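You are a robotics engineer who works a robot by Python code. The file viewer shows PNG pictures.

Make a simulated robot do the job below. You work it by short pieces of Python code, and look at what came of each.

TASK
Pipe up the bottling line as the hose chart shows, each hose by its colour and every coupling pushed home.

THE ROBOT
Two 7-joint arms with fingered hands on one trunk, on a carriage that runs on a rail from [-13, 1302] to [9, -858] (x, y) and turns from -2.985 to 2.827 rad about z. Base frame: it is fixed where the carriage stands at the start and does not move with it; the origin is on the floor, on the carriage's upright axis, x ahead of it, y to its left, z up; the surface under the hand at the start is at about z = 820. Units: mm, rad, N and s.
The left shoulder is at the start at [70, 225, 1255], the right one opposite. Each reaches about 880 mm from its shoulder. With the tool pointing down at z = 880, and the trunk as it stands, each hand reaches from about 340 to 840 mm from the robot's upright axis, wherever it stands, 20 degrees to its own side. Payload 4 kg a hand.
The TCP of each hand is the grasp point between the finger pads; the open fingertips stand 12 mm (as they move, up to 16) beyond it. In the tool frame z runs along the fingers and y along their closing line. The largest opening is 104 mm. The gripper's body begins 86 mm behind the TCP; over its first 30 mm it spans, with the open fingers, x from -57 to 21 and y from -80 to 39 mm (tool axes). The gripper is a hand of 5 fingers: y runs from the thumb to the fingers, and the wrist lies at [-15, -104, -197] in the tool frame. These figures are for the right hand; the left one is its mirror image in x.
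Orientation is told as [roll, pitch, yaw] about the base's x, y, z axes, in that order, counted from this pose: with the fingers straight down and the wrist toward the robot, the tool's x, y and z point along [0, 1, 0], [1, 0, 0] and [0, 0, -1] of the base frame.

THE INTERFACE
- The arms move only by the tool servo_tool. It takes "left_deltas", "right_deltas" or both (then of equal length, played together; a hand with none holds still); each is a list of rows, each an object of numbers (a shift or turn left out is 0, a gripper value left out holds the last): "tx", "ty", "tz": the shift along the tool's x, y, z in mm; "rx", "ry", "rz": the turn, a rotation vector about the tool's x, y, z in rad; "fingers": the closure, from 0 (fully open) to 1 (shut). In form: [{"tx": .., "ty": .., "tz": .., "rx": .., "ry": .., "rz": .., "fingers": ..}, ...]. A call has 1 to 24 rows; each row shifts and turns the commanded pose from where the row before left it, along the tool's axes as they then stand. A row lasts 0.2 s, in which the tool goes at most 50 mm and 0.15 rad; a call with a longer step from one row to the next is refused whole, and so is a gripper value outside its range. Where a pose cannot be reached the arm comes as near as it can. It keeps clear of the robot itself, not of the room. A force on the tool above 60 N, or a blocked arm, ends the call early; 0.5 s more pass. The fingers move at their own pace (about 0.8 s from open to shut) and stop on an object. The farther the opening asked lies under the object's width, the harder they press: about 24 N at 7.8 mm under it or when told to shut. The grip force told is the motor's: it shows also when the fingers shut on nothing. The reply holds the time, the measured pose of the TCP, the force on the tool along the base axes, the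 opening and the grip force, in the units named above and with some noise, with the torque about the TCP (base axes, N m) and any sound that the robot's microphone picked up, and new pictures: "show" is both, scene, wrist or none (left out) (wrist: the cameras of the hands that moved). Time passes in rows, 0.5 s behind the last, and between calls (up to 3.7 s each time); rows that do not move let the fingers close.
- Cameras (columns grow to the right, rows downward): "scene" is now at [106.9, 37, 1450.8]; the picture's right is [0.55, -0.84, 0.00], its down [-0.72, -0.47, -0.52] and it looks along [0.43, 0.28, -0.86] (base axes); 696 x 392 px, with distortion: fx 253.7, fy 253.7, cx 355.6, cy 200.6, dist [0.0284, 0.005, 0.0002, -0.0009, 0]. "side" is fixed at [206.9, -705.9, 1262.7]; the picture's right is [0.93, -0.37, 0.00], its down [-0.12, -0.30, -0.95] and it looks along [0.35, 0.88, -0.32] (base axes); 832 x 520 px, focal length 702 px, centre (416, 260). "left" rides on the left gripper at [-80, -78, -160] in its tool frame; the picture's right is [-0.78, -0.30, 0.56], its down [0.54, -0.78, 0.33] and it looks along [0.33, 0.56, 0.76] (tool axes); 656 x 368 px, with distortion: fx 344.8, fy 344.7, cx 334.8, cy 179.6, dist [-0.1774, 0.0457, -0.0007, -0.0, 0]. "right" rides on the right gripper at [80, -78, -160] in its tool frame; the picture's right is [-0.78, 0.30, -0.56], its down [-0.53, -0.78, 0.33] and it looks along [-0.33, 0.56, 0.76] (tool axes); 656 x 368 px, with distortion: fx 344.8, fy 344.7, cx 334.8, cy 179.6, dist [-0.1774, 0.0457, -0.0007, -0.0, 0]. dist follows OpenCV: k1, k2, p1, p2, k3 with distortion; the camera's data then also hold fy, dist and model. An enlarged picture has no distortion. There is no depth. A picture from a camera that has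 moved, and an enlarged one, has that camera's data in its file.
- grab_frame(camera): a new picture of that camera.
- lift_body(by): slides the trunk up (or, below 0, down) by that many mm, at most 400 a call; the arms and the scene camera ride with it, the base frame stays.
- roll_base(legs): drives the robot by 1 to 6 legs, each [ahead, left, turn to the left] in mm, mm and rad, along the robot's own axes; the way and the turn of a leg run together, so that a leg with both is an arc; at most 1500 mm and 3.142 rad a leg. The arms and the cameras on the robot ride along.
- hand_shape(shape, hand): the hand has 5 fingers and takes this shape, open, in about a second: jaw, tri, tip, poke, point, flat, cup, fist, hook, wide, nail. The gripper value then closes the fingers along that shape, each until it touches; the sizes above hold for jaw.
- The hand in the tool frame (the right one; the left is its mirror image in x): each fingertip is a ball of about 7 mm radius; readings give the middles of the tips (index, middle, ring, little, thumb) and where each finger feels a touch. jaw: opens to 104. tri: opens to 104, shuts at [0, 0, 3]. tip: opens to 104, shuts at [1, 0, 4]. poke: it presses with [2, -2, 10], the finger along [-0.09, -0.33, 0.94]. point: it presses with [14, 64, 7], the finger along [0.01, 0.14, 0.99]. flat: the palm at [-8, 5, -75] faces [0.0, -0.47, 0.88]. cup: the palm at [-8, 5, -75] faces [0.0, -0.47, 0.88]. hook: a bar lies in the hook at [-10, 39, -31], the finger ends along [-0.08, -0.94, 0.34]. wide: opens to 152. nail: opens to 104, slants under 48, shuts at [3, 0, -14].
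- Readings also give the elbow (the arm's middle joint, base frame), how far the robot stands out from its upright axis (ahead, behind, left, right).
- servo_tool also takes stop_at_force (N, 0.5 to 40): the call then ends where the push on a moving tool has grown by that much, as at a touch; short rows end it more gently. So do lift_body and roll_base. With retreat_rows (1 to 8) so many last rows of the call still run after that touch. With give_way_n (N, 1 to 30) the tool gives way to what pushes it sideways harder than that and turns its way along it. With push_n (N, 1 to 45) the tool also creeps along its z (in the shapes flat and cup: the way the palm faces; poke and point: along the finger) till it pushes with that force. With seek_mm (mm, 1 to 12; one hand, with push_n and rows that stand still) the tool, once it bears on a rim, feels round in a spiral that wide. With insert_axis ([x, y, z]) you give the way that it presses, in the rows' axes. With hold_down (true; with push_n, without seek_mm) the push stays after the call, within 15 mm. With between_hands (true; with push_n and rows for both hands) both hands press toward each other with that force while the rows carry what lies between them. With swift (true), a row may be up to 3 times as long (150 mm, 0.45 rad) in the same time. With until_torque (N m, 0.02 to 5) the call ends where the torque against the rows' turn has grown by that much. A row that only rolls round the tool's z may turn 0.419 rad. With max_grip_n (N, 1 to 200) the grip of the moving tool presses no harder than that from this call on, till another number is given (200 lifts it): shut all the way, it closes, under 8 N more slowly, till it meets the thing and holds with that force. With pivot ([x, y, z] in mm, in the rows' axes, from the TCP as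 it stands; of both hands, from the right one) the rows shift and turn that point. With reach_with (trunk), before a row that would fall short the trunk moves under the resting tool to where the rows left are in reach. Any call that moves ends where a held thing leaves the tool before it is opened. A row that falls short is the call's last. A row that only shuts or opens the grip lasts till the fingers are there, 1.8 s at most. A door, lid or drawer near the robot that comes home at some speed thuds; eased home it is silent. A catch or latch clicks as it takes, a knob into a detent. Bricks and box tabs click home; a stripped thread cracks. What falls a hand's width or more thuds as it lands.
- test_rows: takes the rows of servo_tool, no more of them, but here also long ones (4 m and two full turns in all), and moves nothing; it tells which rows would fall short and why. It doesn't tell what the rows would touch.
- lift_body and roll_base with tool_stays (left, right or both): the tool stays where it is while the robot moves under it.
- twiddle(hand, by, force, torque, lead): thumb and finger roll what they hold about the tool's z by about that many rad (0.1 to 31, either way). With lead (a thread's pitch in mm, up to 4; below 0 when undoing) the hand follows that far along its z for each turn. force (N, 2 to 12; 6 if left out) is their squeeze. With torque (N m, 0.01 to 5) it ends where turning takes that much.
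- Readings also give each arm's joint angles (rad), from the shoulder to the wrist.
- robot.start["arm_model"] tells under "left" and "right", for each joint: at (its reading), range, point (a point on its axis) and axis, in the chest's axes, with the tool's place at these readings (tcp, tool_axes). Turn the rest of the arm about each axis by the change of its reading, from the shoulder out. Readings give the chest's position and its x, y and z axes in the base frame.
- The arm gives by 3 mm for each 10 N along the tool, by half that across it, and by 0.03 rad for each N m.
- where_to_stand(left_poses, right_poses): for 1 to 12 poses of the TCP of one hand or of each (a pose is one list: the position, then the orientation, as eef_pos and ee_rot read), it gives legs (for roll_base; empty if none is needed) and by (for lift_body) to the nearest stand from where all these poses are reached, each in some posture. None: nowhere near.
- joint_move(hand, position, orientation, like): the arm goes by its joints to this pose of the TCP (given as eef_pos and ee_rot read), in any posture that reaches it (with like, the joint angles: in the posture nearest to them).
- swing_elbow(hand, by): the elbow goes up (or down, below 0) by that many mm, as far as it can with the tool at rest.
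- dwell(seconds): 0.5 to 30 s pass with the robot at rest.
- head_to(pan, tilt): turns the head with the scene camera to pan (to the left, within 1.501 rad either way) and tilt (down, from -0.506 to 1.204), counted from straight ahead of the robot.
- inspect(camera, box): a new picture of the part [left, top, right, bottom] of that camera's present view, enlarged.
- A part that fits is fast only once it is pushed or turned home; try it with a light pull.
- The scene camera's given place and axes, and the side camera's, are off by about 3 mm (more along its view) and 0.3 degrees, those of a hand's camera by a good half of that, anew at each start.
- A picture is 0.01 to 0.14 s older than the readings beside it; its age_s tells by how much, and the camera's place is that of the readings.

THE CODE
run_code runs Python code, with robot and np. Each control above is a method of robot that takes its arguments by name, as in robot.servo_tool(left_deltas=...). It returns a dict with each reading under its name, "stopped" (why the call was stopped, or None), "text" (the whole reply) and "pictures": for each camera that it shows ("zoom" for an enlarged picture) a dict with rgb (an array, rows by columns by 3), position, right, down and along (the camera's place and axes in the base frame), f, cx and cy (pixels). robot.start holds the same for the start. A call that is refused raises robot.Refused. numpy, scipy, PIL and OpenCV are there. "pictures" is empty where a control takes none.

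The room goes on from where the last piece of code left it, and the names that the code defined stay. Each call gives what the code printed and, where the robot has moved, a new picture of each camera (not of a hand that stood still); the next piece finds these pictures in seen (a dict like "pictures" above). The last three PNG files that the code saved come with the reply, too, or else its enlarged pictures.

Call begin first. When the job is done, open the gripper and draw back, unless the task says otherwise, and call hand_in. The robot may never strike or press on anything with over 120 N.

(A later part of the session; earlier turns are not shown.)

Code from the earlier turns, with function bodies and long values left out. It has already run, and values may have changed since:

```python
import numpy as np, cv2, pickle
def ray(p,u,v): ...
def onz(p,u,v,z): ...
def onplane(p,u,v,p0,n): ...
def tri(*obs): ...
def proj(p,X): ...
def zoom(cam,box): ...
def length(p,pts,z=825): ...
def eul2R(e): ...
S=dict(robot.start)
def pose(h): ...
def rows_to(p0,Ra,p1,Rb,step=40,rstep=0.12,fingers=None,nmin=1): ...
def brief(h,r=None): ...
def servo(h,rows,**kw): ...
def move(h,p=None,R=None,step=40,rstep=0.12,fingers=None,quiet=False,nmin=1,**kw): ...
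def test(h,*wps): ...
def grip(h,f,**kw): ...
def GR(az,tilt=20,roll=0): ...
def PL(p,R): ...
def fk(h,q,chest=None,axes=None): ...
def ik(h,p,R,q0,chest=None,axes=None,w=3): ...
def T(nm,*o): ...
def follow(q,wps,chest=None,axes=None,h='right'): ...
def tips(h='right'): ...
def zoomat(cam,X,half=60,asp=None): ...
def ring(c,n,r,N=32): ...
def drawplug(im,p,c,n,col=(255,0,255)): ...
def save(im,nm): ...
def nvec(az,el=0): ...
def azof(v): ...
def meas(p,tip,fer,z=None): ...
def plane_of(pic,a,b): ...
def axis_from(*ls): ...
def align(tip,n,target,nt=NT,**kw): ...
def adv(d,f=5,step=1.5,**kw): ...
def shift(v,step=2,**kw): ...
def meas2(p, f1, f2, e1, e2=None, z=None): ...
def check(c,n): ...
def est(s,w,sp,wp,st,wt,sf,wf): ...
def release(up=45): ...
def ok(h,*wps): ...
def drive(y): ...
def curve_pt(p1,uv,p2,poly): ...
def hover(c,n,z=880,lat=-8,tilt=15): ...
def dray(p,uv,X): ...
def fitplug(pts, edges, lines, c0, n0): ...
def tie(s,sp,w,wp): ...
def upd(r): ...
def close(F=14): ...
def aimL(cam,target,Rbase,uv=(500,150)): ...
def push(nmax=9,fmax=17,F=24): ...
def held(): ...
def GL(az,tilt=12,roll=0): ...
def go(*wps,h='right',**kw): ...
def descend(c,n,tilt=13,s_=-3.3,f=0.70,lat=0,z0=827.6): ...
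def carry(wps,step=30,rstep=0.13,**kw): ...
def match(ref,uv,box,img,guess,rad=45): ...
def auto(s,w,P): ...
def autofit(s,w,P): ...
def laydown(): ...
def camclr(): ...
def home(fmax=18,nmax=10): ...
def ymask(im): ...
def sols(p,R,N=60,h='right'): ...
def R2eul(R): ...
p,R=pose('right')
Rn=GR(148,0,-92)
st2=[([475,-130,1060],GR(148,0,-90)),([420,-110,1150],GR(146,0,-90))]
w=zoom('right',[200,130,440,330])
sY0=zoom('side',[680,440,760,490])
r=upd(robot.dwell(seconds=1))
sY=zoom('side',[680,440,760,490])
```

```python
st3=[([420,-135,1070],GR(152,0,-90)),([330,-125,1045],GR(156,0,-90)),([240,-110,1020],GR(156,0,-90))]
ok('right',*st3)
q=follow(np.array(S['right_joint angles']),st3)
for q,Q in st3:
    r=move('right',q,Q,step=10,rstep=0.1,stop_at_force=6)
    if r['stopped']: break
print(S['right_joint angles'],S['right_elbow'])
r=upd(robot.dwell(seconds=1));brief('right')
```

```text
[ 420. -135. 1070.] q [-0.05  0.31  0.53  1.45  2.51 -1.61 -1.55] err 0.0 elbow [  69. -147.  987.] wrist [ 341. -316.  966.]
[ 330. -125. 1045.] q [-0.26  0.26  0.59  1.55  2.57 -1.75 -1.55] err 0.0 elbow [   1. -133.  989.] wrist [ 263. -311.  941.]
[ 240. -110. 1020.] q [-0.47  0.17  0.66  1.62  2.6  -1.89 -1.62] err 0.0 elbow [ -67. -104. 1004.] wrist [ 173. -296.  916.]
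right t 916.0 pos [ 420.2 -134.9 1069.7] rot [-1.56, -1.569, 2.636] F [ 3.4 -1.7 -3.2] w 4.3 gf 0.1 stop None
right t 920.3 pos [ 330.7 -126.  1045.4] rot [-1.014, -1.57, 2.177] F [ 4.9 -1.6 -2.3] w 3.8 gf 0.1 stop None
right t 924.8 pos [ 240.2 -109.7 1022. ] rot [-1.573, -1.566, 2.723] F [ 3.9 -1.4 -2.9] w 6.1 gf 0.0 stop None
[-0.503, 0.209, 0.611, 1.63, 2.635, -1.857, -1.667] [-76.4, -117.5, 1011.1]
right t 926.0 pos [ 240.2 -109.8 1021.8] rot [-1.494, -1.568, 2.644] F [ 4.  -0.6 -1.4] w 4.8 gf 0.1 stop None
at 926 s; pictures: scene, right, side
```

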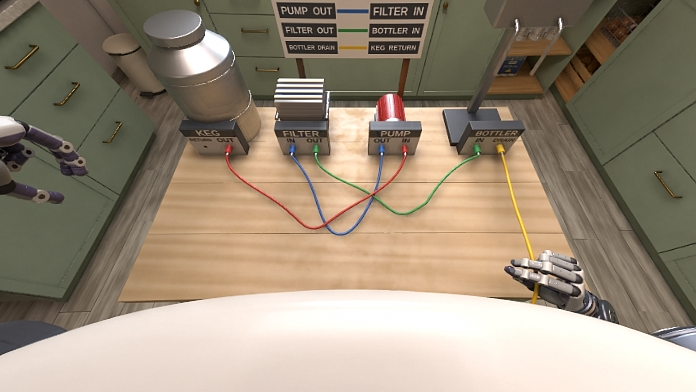

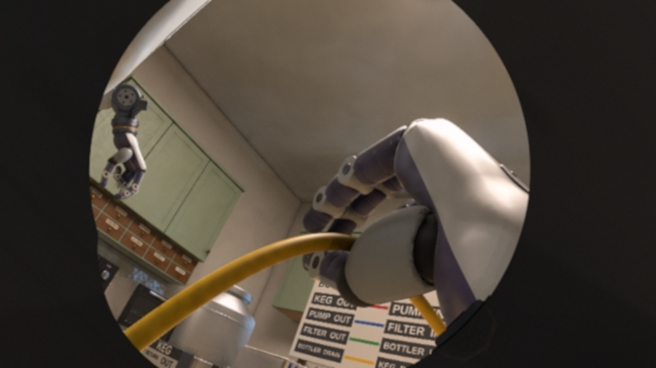

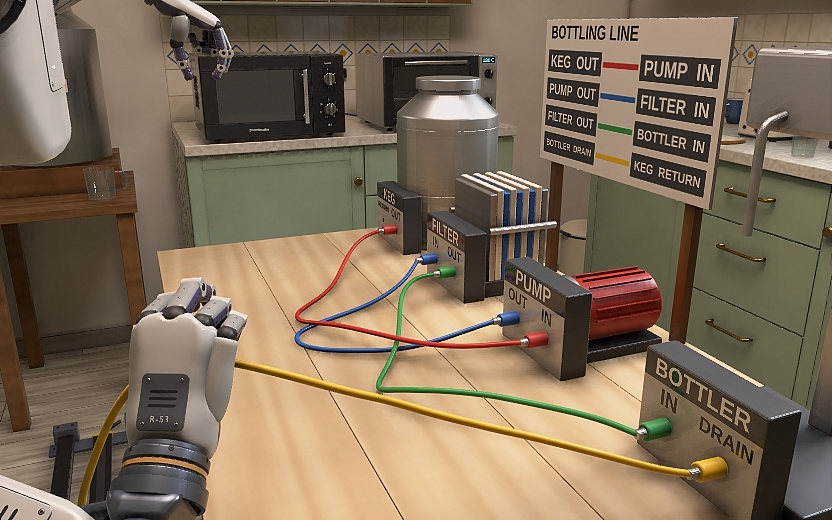

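```python
r=move('right',[255,-90,1025],GR(140,0,-88),step=10,rstep=0.1,stop_at_force=5)
print(S['right_joint angles'])
def drivef(y,f=5):
    x0,y0,th=S['robot x, y, heading'];d=np.array([-0.0102*(y-y0),y-y0]);c_,s_=np.cos(th),np.sin(th)
    r=upd(robot.roll_base(legs=[[float(c_*d[0]+s_*d[1]),float(-s_*d[0]+c_*d[1]),0.]],stop_at_force=f));print('base',S['robot x, y, heading'],r['stopped']);brief('right');return r
r=drivef(380,5)
r=upd(robot.dwell(seconds=1));brief('right')
sY=zoom('side',[680,440,760,490]);save(np.hstack([sY0['rgb'][::2,::2],sY['rgb'][::2,::2]]),'a.png')
```

```text
right t 931.4 pos [ 255.8  -90.5 1023.5] rot [0.038, -1.527, 0.831] F [ 3.  -1.8 -0.6] w 6.0 gf 0.1 stop None
[-0.614, 0.082, 0.625, 1.794, 2.595, -1.623, -1.826]
base [-7.0, 373.9, 0.008] None
right t 936.0 pos [ 253.1   95.7 1024.1] rot [0.039, -1.533, 0.833] F [ 1.5 -1.7 -1.4] w 5.1 gf 0.0 stop None
right t 937.1 pos [ 252.9   96.2 1024.5] rot [0.025, -1.535, 0.848] F [ 1.3 -2.5 -0.7] w 5.0 gf 0.0 stop None
at 937 s; pictures: scene, right, left, side, a.png
```

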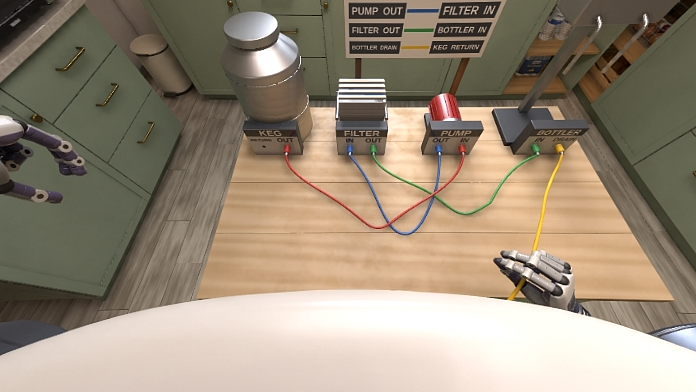

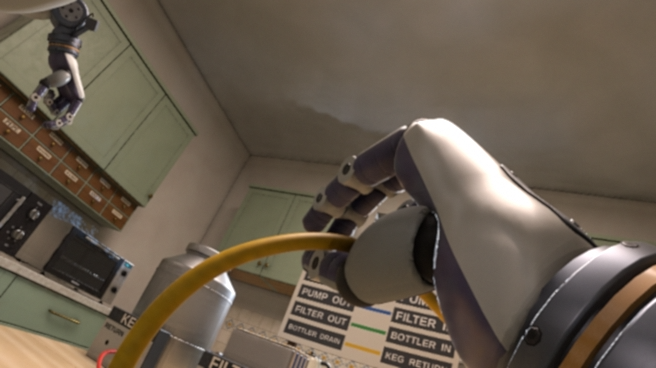

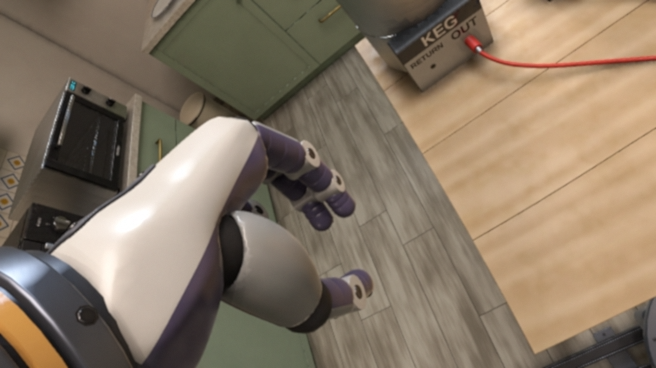

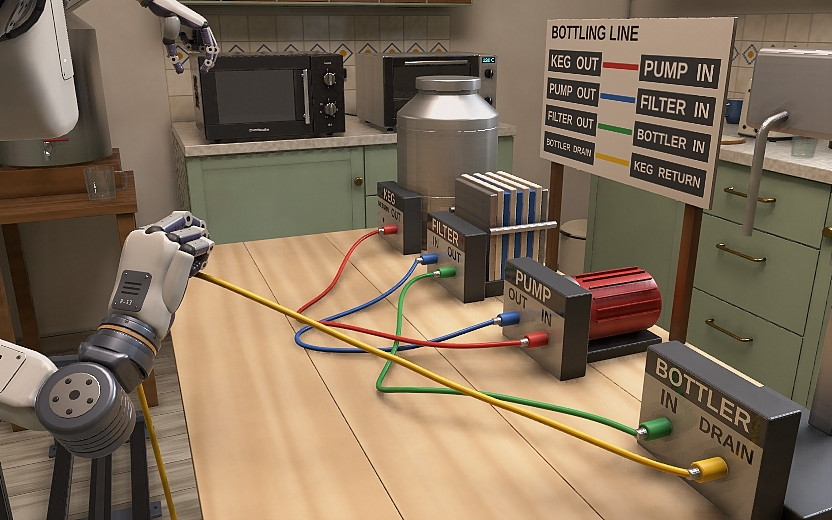

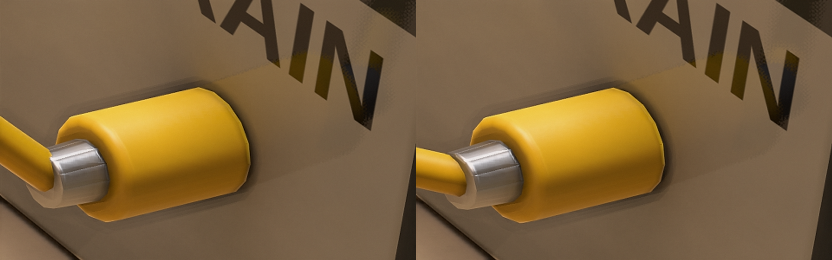

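```python
p,R=pose('right')
r=move('right',[265,p[1]-10,1030],GR(128,0,-88),step=10,rstep=0.1,stop_at_force=5)
print(S['right_joint angles'],S['right_elbow'])
r=drivef(660,5)
r=upd(robot.dwell(seconds=1));brief('right')
```

```text
right t 942.3 pos [ 262.3   86.  1031. ] rot [0.018, -1.536, 0.643] F [ 0.9 -1.3 -1.3] w 4.3 gf 0.0 stop None
[-0.627, -0.031, 0.684, 1.855, 2.585, -1.518, -1.887] [-119.9, 147.9, 1022.9]
base [-4.1, 511.6, 0.004] stopped in leg 1: the force on the tool changed by as much as was asked; the commanded pose now lies on the row's line, as far along as the tool got
right t 947.0 pos [ 263.5  218.5 1028.8] rot [0.016, -1.539, 0.655] F [-0.2 -1.6 -2.2] w 3.7 gf 0.1 stop stopped in leg 1: the force on the tool changed by as much as was asked; the commanded pose now lies on the row's line, as far along as the tool got
right t 948.1 pos [ 263.4  218.3 1028.8] rot [0.021, -1.538, 0.649] F [ 1.7 -0.8 -0.3] w 4.7 gf 0.0 stop None
at 948 s; pictures: scene, right, left, side
```

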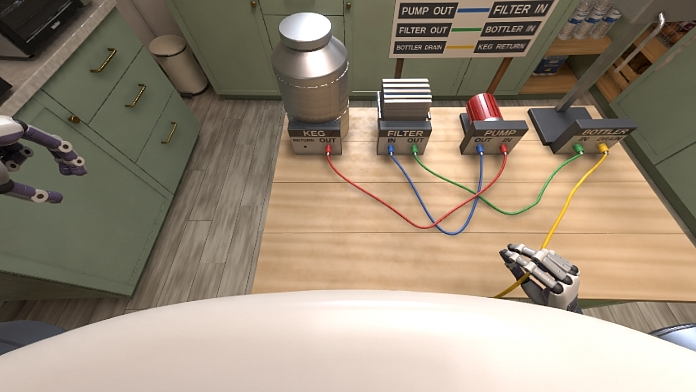

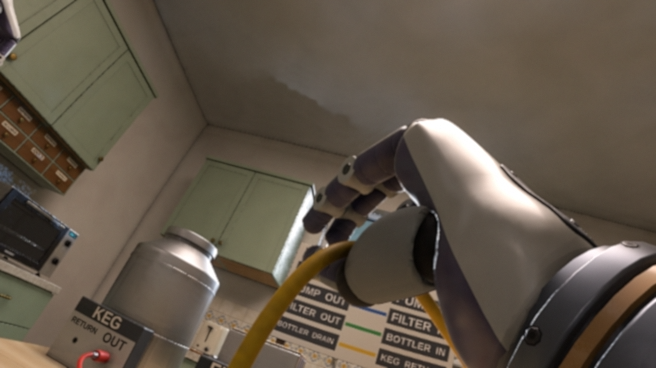

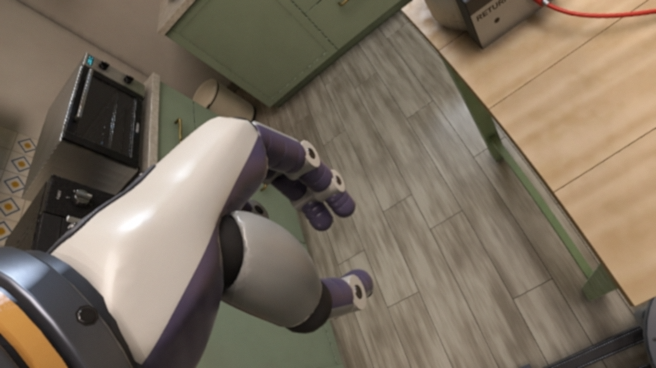

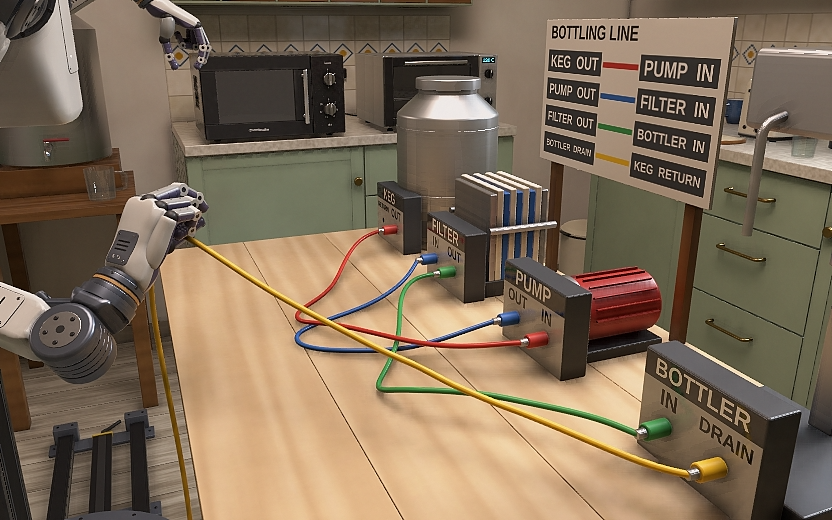

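```python
for i in range(3):
    r=drivef(720,6)
    if not r['stopped']: break
    if np.linalg.norm(S['right_contact_force'])>6: break
r=upd(robot.dwell(seconds=1));brief('right')
```

```text
base [-3.7, 537.3, 0.004] stopped in leg 1: the force on the tool changed by as much as was asked; the commanded pose now lies on the row's line, as far along as the tool got
right t 954.8 pos [ 264.3  242.5 1030.4] rot [-0.058, -1.545, 0.735] F [ 1.  -1.5 -1.8] w 5.4 gf 0.0 stop stopped in leg 1: the force on the tool changed by as much as was asked; the commanded pose now lies on the row's line, as far along as the tool got
base [-5.1, 548.4, 0.008] stopped in leg 1: the force on the tool changed by as much as was asked; the commanded pose now lies on the row's line, as far along as the tool got
right t 957.4 pos [ 265.9  254.2 1029.1] rot [-0.074, -1.548, 0.761] F [ 1.9 -1.7 -1.4] w 4.1 gf 0.0 stop stopped in leg 1: the force on the tool changed by as much as was asked; the commanded pose now lies on the row's line, as far along as the tool got
base [-5.7, 568.7, 0.004] stopped in leg 1: the force on the tool changed by as much as was asked; the commanded pose now lies on the row's line, as far along as the tool got
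right t 960.0 pos [ 266.3  270.  1028.8] rot [-0.205, -1.553, 0.904] F [ 1.4 -2.  -1.5] w 3.5 gf 0.1 stop stopped in leg 1: the force on the tool changed by as much as was asked; the commanded pose now lies on the row's line, as far along as the tool got
right t 961.1 pos [ 266.   270.  1028.9] rot [-0.222, -1.553, 0.919] F [ 0.6 -1.8 -0.6] w 5.2 gf 0.0 stop None
at 961 s; pictures: scene, right, left, side
```

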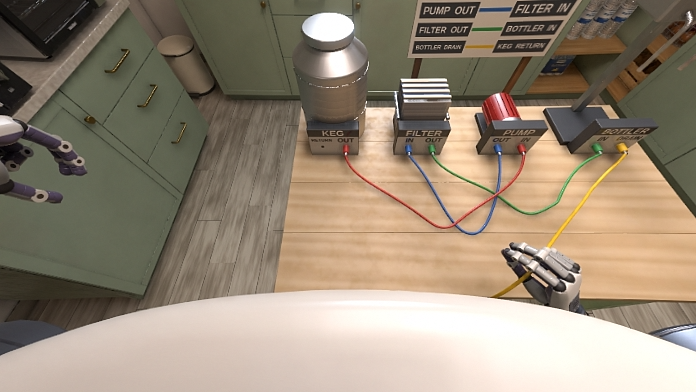

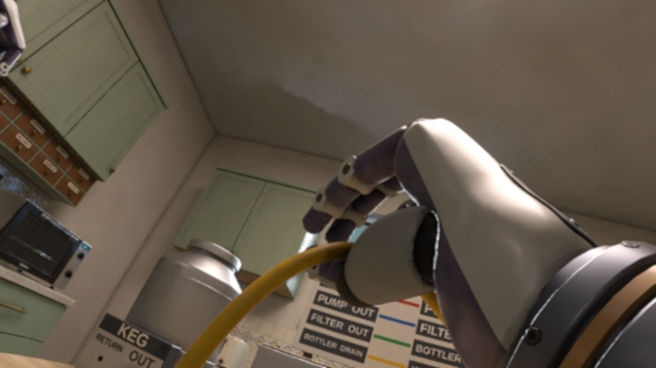

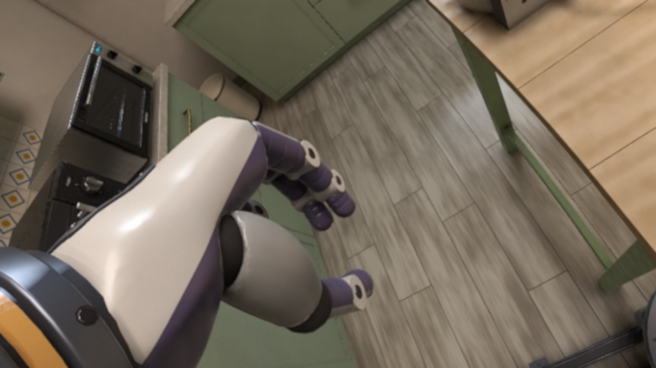

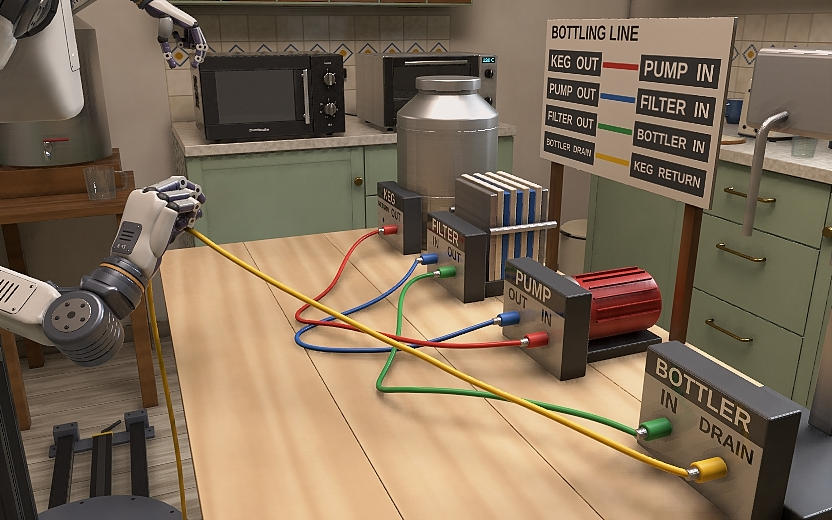

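```python
r=upd(robot.roll_base(legs=[[-1.0,200,0]],tool_stays='right'));print(S['robot x, y, heading'],r['stopped']);brief('right');print(S['right_joint angles'],S['right_elbow'])
p,R=pose('right')
for y in (330,390,450):
    r=move('right',[268,y,1028],GR(126,0,-88),step=5,rstep=0.1,stop_at_force=7)
    if r['stopped']: break
r=upd(robot.dwell(seconds=1));brief('right');print(S['right_joint angles'],S['right_elbow'])
sY=zoom('side',[680,440,760,490]);save(np.hstack([sY0['rgb'][::2,::2],sY['rgb'][::2,::2]]),'a.png')
```

```text
[-9.0, 768.1, 0.004] None
right t 969.8 pos [ 266.3  270.2 1029.2] rot [-0.212, -1.553, 0.907] F [ 1.3 -2.4 -0.9] w 5.6 gf 0.1 stop None
[-0.419, 0.438, 0.853, 1.227, 2.791, -1.78, -1.747] [-45.8, 385.6, 1026.2]
right t 972.8 pos [ 267.7  329.3 1028.1] rot [-0.018, -1.545, 0.651] F [ 2.4 -3.  -2.2] w 5.0 gf 0.1 stop None
right t 976.0 pos [ 269.5  389.4 1027.6] rot [-0.014, -1.531, 0.64] F [ 2.1 -3.5 -1.1] w 4.3 gf 0.0 stop None
right t 979.2 pos [ 265.7  449.7 1027.7] rot [-0.035, -1.536, 0.665] F [ 2.1 -2.4 -1.5] w 5.8 gf 0.1 stop None
right t 980.3 pos [ 265.4  449.9 1027.3] rot [-0.038, -1.535, 0.667] F [ 1.8 -3.3 -1. ] w 1.9 gf 0.0 stop None
[-0.579, -0.017, 0.747, 1.806, 2.583, -1.531, -1.855] [-108.1, 534.4, 1015.1]
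at 981 s; pictures: scene, right, left, side, a.png
```

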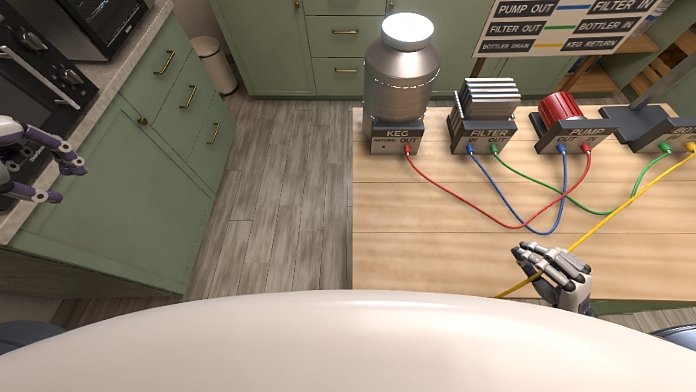

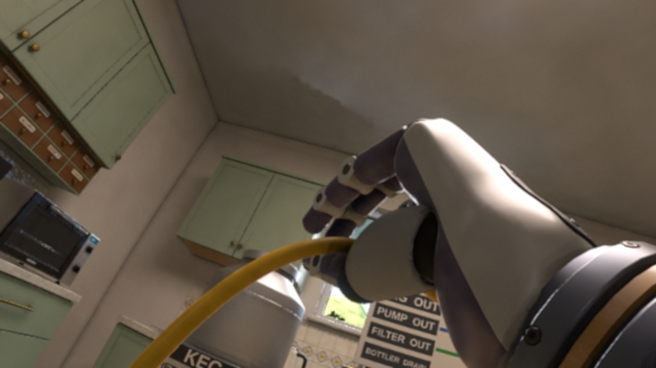

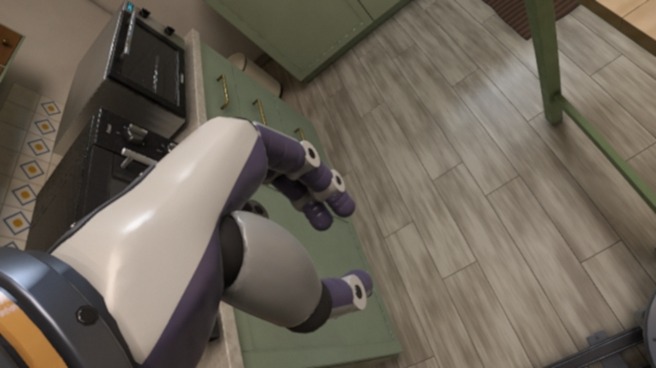

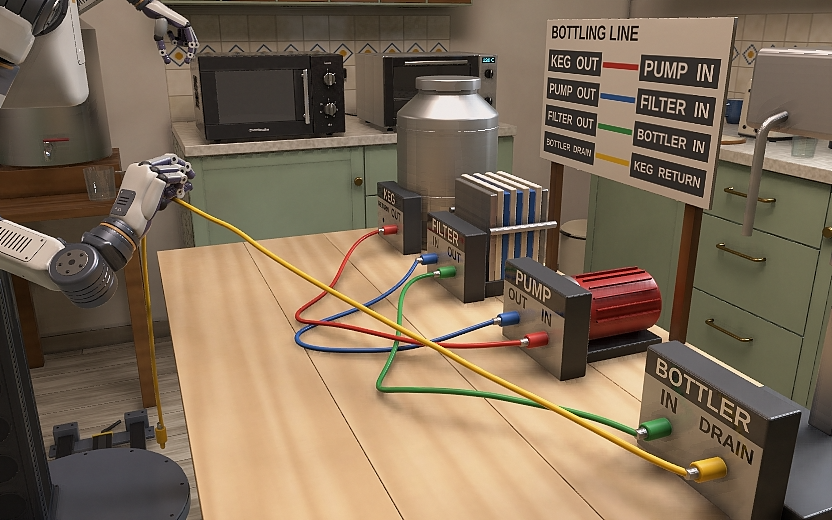

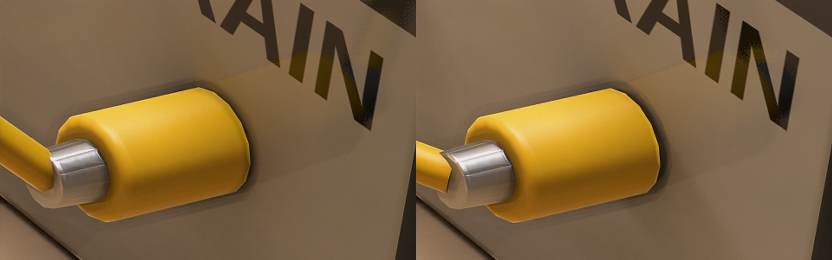

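```python
print(S['left_eef_pos'],S['left_elbow'],S['stands out'])
pl,Rl=pose('left')
go(([400,768+330,1230],GR(60,0)),h='left',step=35)
print(S['left_elbow'],S['stands out'])
r=upd(robot.roll_base(legs=[[-1.0,190,0]],tool_stays='right'));print(S['robot x, y, heading'],r['stopped']);brief('right');print(S['right_joint angles'],S['right_elbow'],S['stands out'])
for y in (520,590,660):
    r=move('right',[265,y,1020],GR(122,0,-88),step=5,rstep=0.1,stop_at_force=6)
    if r['stopped']: break
r=upd(robot.dwell(seconds=1));brief('right');print(S['right_joint angles'],S['right_elbow'])
sY=zoom('side',[680,440,760,490]);save(np.hstack([sY0['rgb'][::2,::2],sY['rgb'][::2,::2]]),'a.png')
```

```text
[316.2, 1193.9, 1182.2] [-54.0, 1305.7, 1221.0] [386.0, 228.0, 755.0, 1847.0]
left t 986.6 pos [ 399.8 1096.6 1228.8] rot [-0.001, -0.003, -0.523] F [-0.3  1.  -1.1] w 31.4 gf 0.0 stop None
[69.4, 1336.1, 1309.8] [469.0, 228.0, 755.0, 1847.0]
[-4.1, 956.5, 0.002] None
right t 991.0 pos [ 266.4  450.1 1028.5] rot [-0.07, -1.535, 0.698] F [ 1.8 -3.  -0.7] w 4.7 gf 0.0 stop None
[-0.41, 0.41, 0.904, 1.241, 2.749, -1.74, -1.744] [-48.5, 580.9, 1022.5] [469.0, 228.0, 633.0, 2036.0]
right t 994.6 pos [ 264.8  519.7 1019.2] rot [-0.061, -1.535, 0.627] F [ 1.4 -3.5 -2.3] w 3.4 gf 0.1 stop None
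right t 998.2 pos [ 264.8  590.5 1020.6] rot [-0.003, -1.533, 0.557] F [ 0.4 -1.9 -1.5] w 5.1 gf 0.0 stop None
right t 1001.6 pos [ 263.9  659.  1019.8] rot [-0.009, -1.532, 0.566] F [ 0.5 -1.9 -0.2] w 5.1 gf 0.0 stop None
right t 1002.8 pos [ 264.2  659.5 1019.7] rot [0.189, -1.538, 0.371] F [-0.2 -2.4 -1.8] w 5.0 gf 0.1 stop None
[-0.679, 0.002, 0.607, 1.84, 2.665, -1.428, -2.04] [-140.8, 720.7, 1033.5]
at 1003 s; pictures: scene, right, left, side, a.png
```

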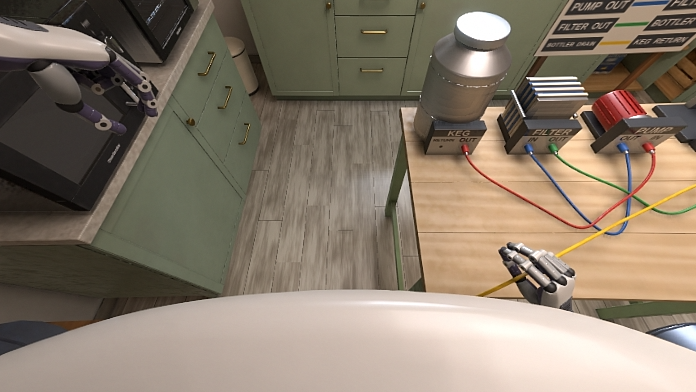

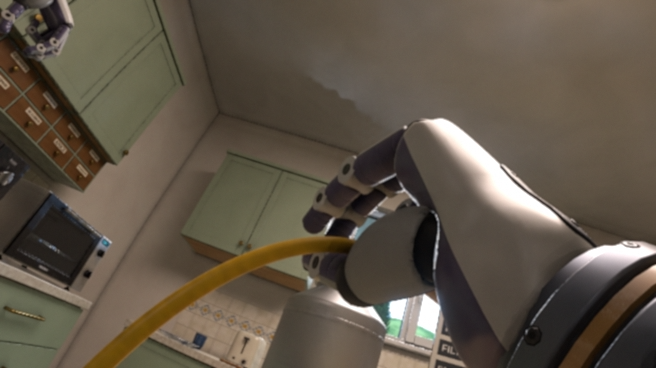

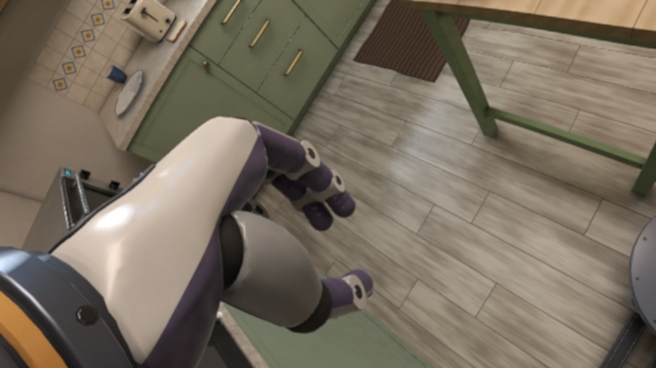

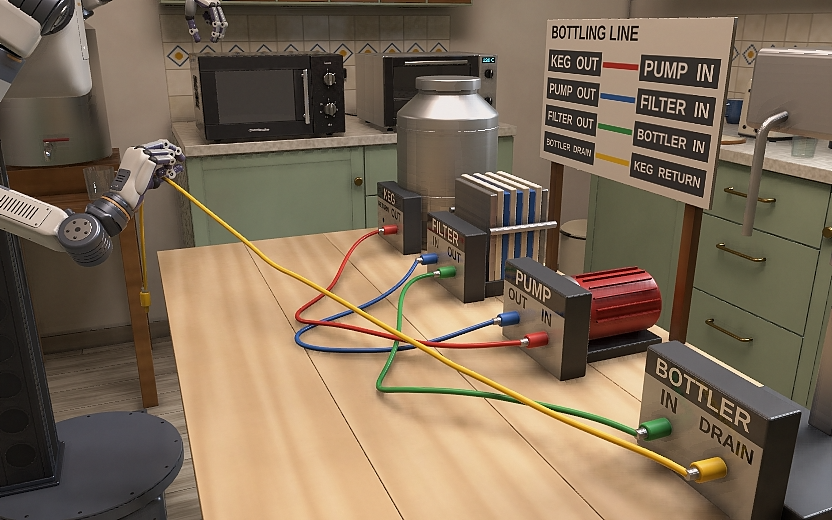

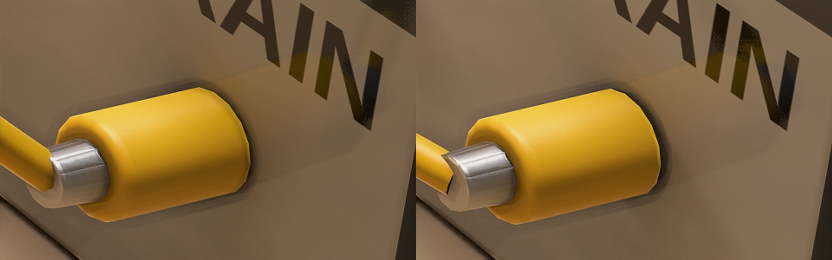

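```python
st=[([270,705,1020],GR(120,0,-88)),([275,750,1020],GR(118,0,-88))]
st2=[([275,715,1160],GR(118,0,-85))]
ok('right',*st,*st2)
for q,Q in st:
    r=move('right',q,Q,step=5,rstep=0.1,stop_at_force=6)
    if r['stopped']: break
if not r['stopped']:
    r=move('right',*st2[0],step=7,rstep=0.1,stop_at_force=5)
r=upd(robot.dwell(seconds=1));brief('right');print(S['right_joint angles'],S['right_elbow'])
s=zoom('side',[60,40,300,290]);save(s['rgb'],'a.png')
```

```text
right t 1009.4 pos [ 271.5  704.8 1019.7] rot [-0.104, -1.538, 0.628] F [ 1.  -2.  -0.6] w 4.6 gf 0.1 stop None
right t 1012.0 pos [ 275.   750.3 1019.5] rot [0.021, -1.531, 0.47] F [ 0.  -1.4 -1.3] w 4.2 gf 0.3 stop None
right t 1018.4 pos [ 274.8  714.5 1161. ] rot [0.028, -1.488, 0.458] F [ 0.8 -2.  -0.5] w 4.3 gf 0.1 stop None
right t 1019.5 pos [ 274.8  714.6 1161. ] rot [0.022, -1.489, 0.463] F [ 1.1 -1.1 -1. ] w 6.6 gf 0.0 stop None
[-0.951, 0.056, 0.511, 2.426, 2.763, -0.927, -2.096] [-203.2, 702.6, 1095.3]
at 1020 s; pictures: scene, right, side, a.png
```

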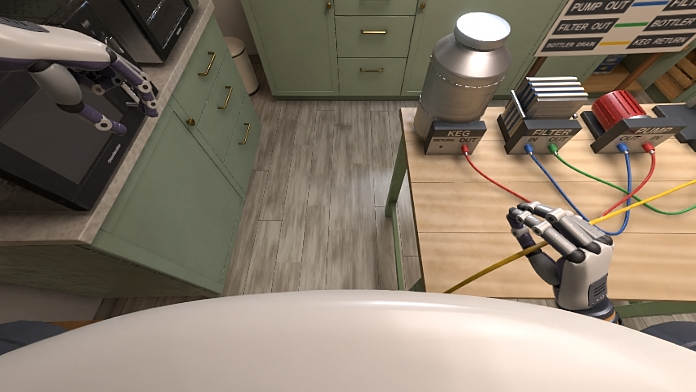

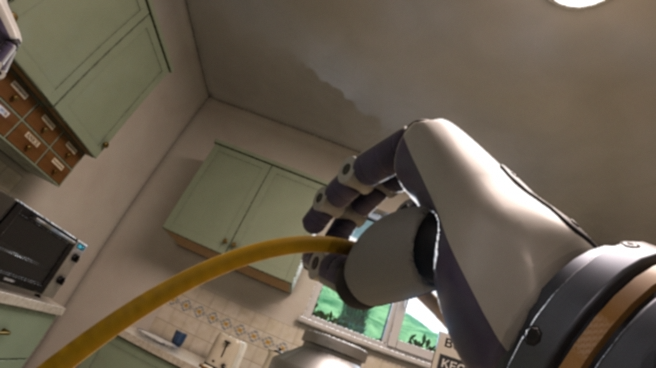

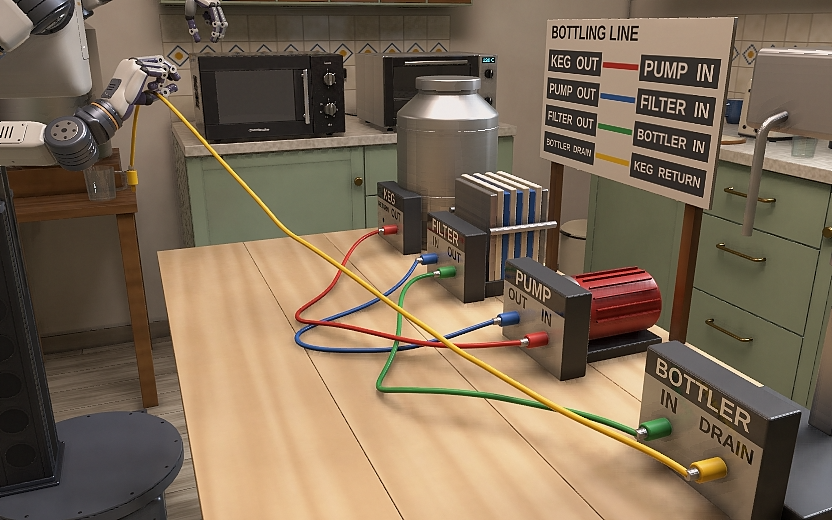

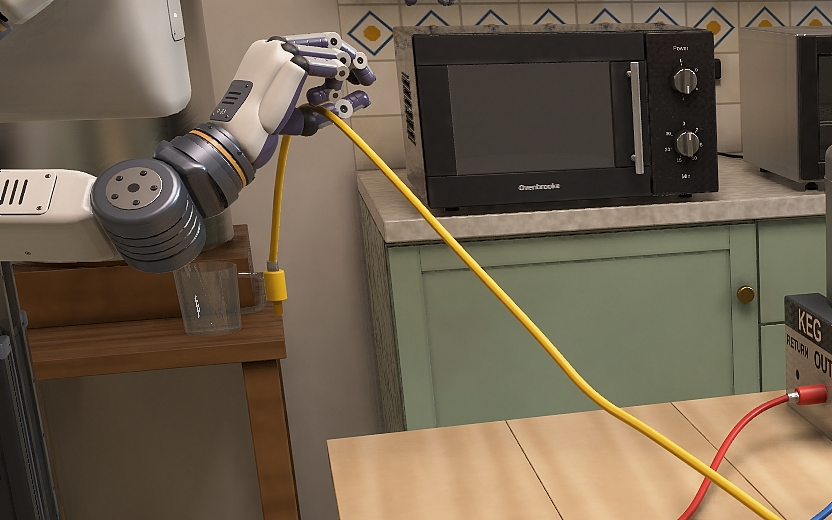

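```python
W=[([335,680,1160],GR(112,0,-65)),([345,630,1150],GR(92,8,-25)),([390,590,1110],GR(68,18,0))]
W2=[([450,570,1040],GR(62,22,0)),([430,510,940],GR(60,15,0)),([410,465,870],GR(60,3,0))]
test('right',*W,*W2)
q=follow(np.array(S['right_joint angles']),W+W2)
```

```text
8 right hand would fall short: row 1, 2, 3, 4, 5, 6 (row 1: joint 4 at its end (1 is at the shoulder); short by 27.0 mm and 0.14 rad; another posture of the arm reaches the last pose; with reach_with the robot looks for a place from which the rows are in reach)
right fingertips at the last pose, as now bent (base frame): [[420.0, 467.0, 866.0], [411.0, 451.0, 866.0], [387.0, 443.0, 924.0], [381.0, 434.0, 930.0], [399.0, 469.0, 867.0]]
[ 335.  680. 1160.] q [-0.9   0.36  0.63  2.46  2.52 -0.49 -1.72] err 22.1 elbow [-174.  601. 1100.] wrist [ 143.  565. 1130.]
[ 345.  630. 1150.] q [-1.1   0.94  1.16  2.46  1.36 -0.69  0.24] err 57.3 elbow [-101.  446. 1217.] wrist [ 205.  520. 1276.]
[ 390.  590. 1110.] q [-1.09  1.26  1.11  2.43  1.07 -1.09  1.15] err 0.0 elbow [ -13.  403. 1260.] wrist [ 265.  559. 1293.]
[ 450.  570. 1040.] q [-1.1   1.44  0.82  2.21  0.81 -0.81  1.44] err 0.0 elbow [  40.  393. 1283.] wrist [ 317.  542. 1217.]
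[430. 510. 940.] q [-1.1   1.48  0.52  2.04  0.51 -0.64  1.6 ] err 0.0 elbow [  52.  392. 1284.] wrist [ 307.  506. 1127.]
[410. 465. 870.] q [-1.1   1.84  0.13  1.89  0.13 -0.62  2.18] err 0.1 elbow [ 154.  405. 1333.] wrist [ 307.  495. 1066.]
at 1023 s; pictures: scene, side
```

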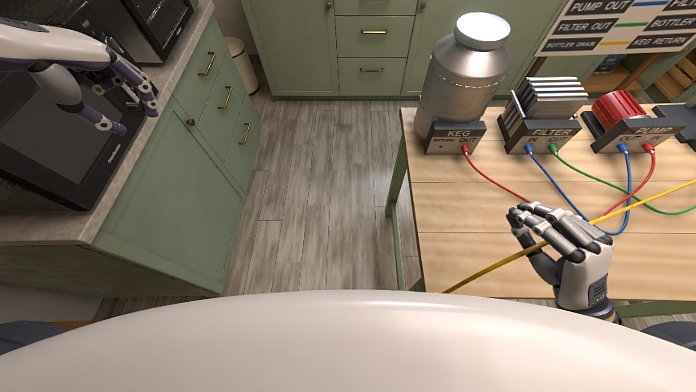

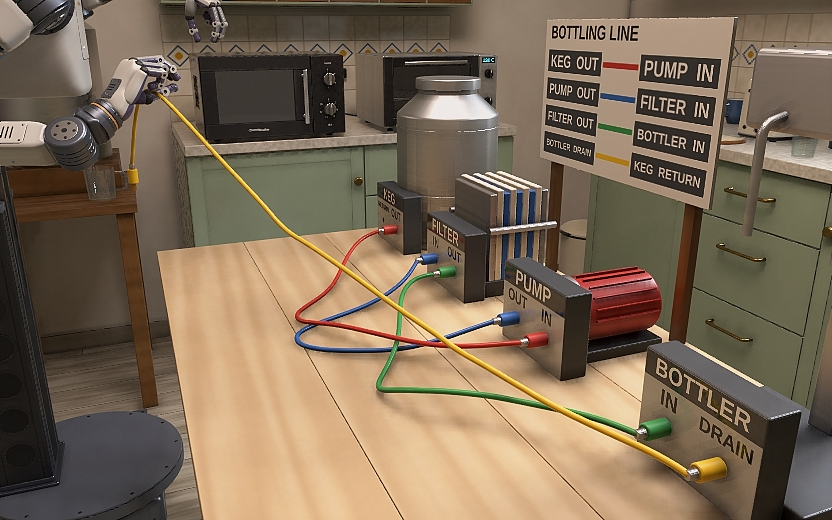

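```python
Wa=[([400,735,1140],GR(118,0,-85)),([500,745,1120],GR(112,0,-70)),([520,745,1110],GR(100,5,-35)),([520,730,1110],GR(85,12,-5))]
Wb=[([480,640,1090],GR(68,18,0)),([460,570,1040],GR(62,22,0)),([430,510,940],GR(60,15,0)),([410,465,870],GR(60,3,0))]
test('right',*Wa,*Wb)
q=follow(np.array(S['right_joint angles']),Wa+Wb)
```

```text
10 right hand would fall short: row 4, 5, 6, 7, 8, 9, 10 (row 4: joint 5 at its end (1 is at the shoulder); short by 4.0 mm and 0.122 rad; another posture of the arm reaches the last pose; with reach_with the robot looks for a place from which the rows are in reach)
right fingertips at the last pose, as now bent (base frame): [[420.0, 467.0, 867.0], [411.0, 451.0, 866.0], [387.0, 443.0, 924.0], [381.0, 434.0, 930.0], [399.0, 469.0, 867.0]]
[ 400.  735. 1140.] q [-0.54  0.21  0.27  2.25  2.61 -0.64 -2.08] err 0.0 elbow [ -91.  654. 1014.] wrist [ 226.  625. 1053.]
[ 500.  745. 1120.] q [-0.28  0.53 -0.    2.2   2.49 -0.07 -1.95] err 0.0 elbow [   0.  560. 1021.] wrist [ 301.  648. 1089.]
[ 520.  745. 1110.] q [ 2.01  1.15 -2.52  2.34  2.81  0.87 -1.06] err 13.0 elbow [ 203.  426. 1356.] wrist [ 328.  674. 1197.]
[ 520.  730. 1110.] q [ 1.92  1.2  -2.52  2.17  2.81  0.58 -0.74] err 137.5 elbow [ 194.  420. 1340.] wrist [ 355.  632. 1161.]
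[ 480.  640. 1090.] q [ 1.82  1.5  -2.52  2.29  2.81  0.73 -0.75] err 139.9 elbow [ 101.  393. 1302.] wrist [ 282.  600. 1136.]
[ 460.  570. 1040.] q [-0.55  2.43 -0.36  2.19  2.77  0.44  0.19] err 0.0 elbow [ 210.  504. 1514.] wrist [ 327.  542. 1217.]
[430. 510. 940.] q [-0.86  2.31 -0.33  2.04  2.72  0.58  0.11] err 0.0 elbow [ 244.  476. 1440.] wrist [ 307.  505. 1127.]
[410. 465. 870.] q [-1.1   2.3  -0.26  1.9   2.81  0.63 -0.03] err 12.9 elbow [ 270.  476. 1392.] wrist [ 302.  485. 1073.]
at 1023 s; pictures: scene, side
```

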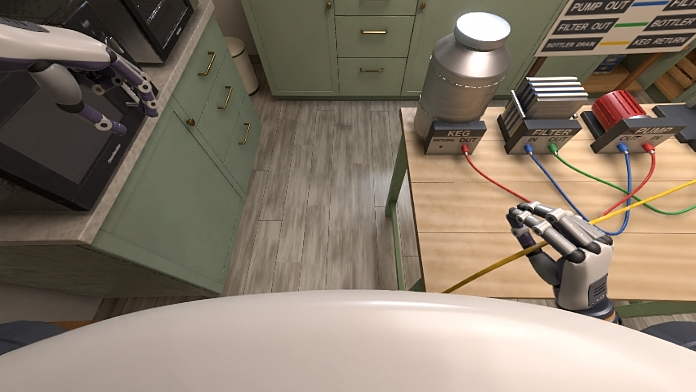

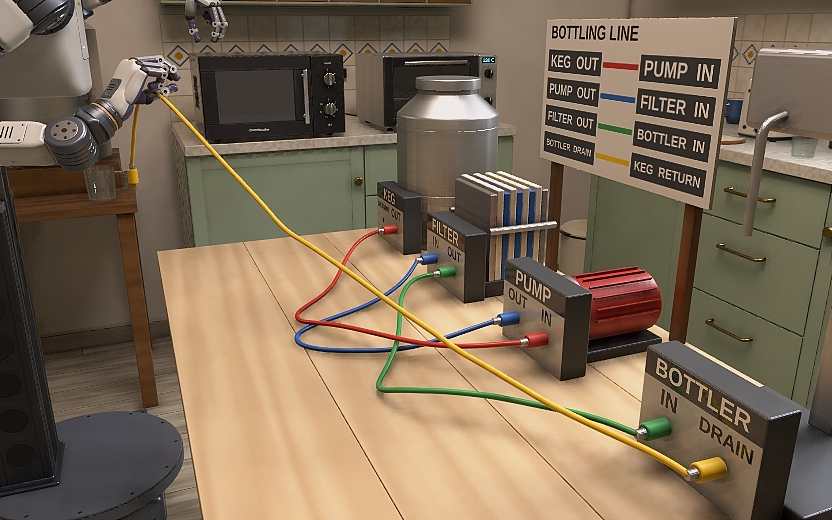

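```python
Wa=[([400,720,1140],GR(130,0,-80)),([460,700,1115],GR(140,0,-50)),([480,680,1100],GR(138,0,-15)),([490,660,1095],GR(115,5,0)),([490,640,1090],GR(90,12,0))]
Wb=[([480,610,1080],GR(68,18,0)),([460,570,1040],GR(62,22,0)),([430,510,940],GR(60,15,0)),([410,465,870],GR(60,3,0))]
test('right',*Wa,*Wb)
q=follow(np.array(S['right_joint angles']),Wa+Wb)
```

```text
13 every row is in reach
right fingertips at the last pose, as now bent (base frame): [[420.0, 467.0, 867.0], [411.0, 452.0, 866.0], [387.0, 444.0, 924.0], [381.0, 434.0, 930.0], [399.0, 469.0, 867.0]]
[ 400.  720. 1140.] q [-0.52  0.47  0.32  2.18  2.68 -0.7  -1.91] err 0.0 elbow [ -72.  573. 1038.] wrist [ 247.  572. 1071.]
[ 460.  700. 1115.] q [-0.4   1.16  0.18  2.07  2.63 -0.48 -1.53] err 0.0 elbow [  29.  418. 1179.] wrist [ 331.  523. 1162.]
[ 480.  680. 1100.] q [-0.5   1.97  0.13  2.06  2.61 -0.26 -1.03] err 0.0 elbow [ 144.  420. 1418.] wrist [ 389.  557. 1263.]
[ 490.  660. 1095.] q [-0.51  2.42 -0.03  2.05  2.81 -0.1  -0.62] err 0.0 elbow [ 202.  507. 1522.] wrist [ 409.  587. 1290.]
[ 490.  640. 1090.] q [-0.49  2.52 -0.15  2.12  2.81  0.11 -0.18] err 1.0 elbow [ 208.  530. 1541.] wrist [ 385.  583. 1279.]
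[ 480.  610. 1080.] q [-0.48  2.52 -0.29  2.19  2.81  0.31  0.13] err 14.7 elbow [ 205.  528. 1541.] wrist [ 351.  564. 1257.]
[ 460.  570. 1040.] q [-0.55  2.42 -0.36  2.19  2.77  0.44  0.18] err 0.0 elbow [ 209.  503. 1513.] wrist [ 327.  542. 1217.]
[430. 510. 940.] q [-0.86  2.3  -0.33  2.04  2.73  0.58  0.1 ] err 0.0 elbow [ 243.  475. 1439.] wrist [ 307.  505. 1127.]
[410. 465. 870.] q [-1.1   2.3  -0.26  1.9   2.81  0.63 -0.03] err 12.9 elbow [ 270.  476. 1392.] wrist [ 302.  485. 1073.]
at 1023 s; pictures: scene, side
```

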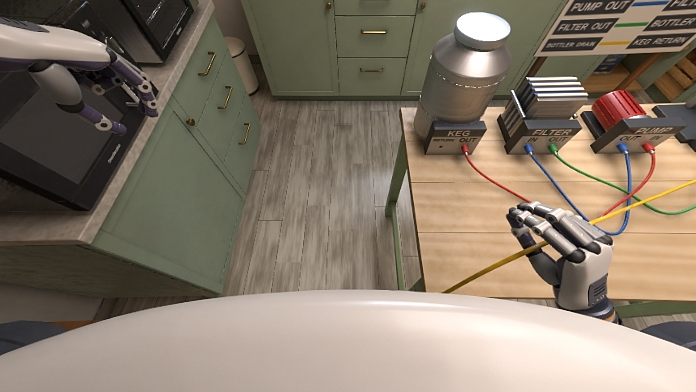

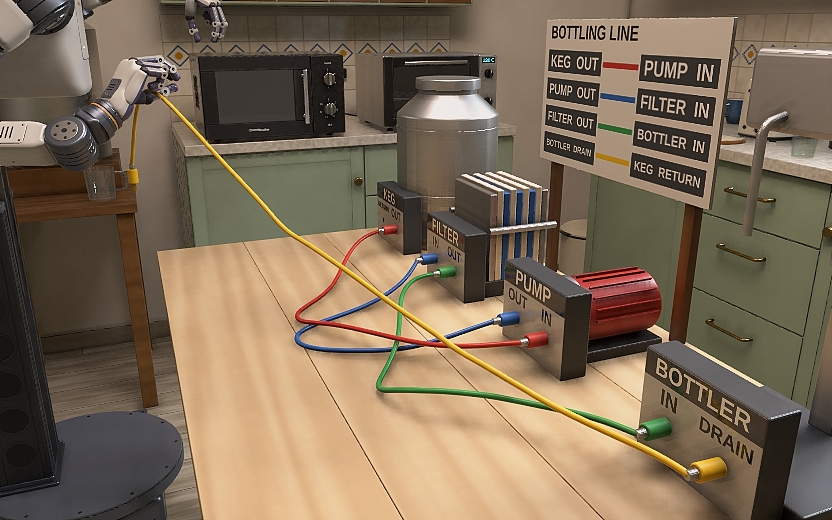

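```python
grip('right',1.0,max_grip_n=6);brief('right')
for q,Q in Wa:
    r=move('right',q,Q,step=14,rstep=0.1)
    print(S['right_joint angles'],S['right_elbow'])
    if r['stopped'] or np.linalg.norm(pose('right')[0]-q)>10 or np.linalg.norm(S['right_contact_force'])>5: break
```

```text
right t 1023.7 pos [ 274.8  714.5 1161. ] rot [0.022, -1.491, 0.463] F [ 0.6 -0.8 -0.9] w 0.2 gf 3.5 stop None
right t 1026.5 pos [ 398.9  718.9 1137.9] rot [-0.004, -1.395, 0.695] F [ 0.  -1.1 -0.2] w 0.2 gf 5.8 stop None
[-0.471, 0.33, 0.387, 2.182, 2.473, -0.785, -1.717] [-67.1, 613.6, 1013.7]
right t 1028.3 pos [ 460.7  699.8 1115.4] rot [0.002, -0.875, 0.872] F [-0.5 -0.6 -1.4] w 0.2 gf 5.9 stop None
[-0.323, 1.004, 0.225, 2.072, 2.311, -0.592, -1.257] [25.2, 445.7, 1128.7]
right t 1030.4 pos [ 479.7  680.  1100.7] rot [0.002, -0.259, 0.841] F [-0.8 -0.3  0.1] w 0.2 gf 6.5 stop None
[0.374, 1.335, -0.389, 2.054, 1.677, -0.805, -0.386] [109.6, 404.8, 1238.7]
right t 1032.1 pos [ 490.2  659.5 1094.5] rot [0.081, 0.003, 0.433] F [-0.1 -0.6  0.4] w 0.2 gf 5.7 stop None
[0.604, 1.218, -0.506, 2.049, 1.302, -1.168, 0.246] [145.5, 415.6, 1219.9]
right t 1033.6 pos [ 489.8  641.6 1091. ] rot [0.214, 0.0, -0.002] F [-0.2 -0.1  0.6] w 0.2 gf 5.9 stop None
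[0.48, 1.306, -0.454, 2.124, 1.122, -1.103, 0.78] [122.4, 407.5, 1232.3]
at 1034 s; pictures: scene, right, side
```

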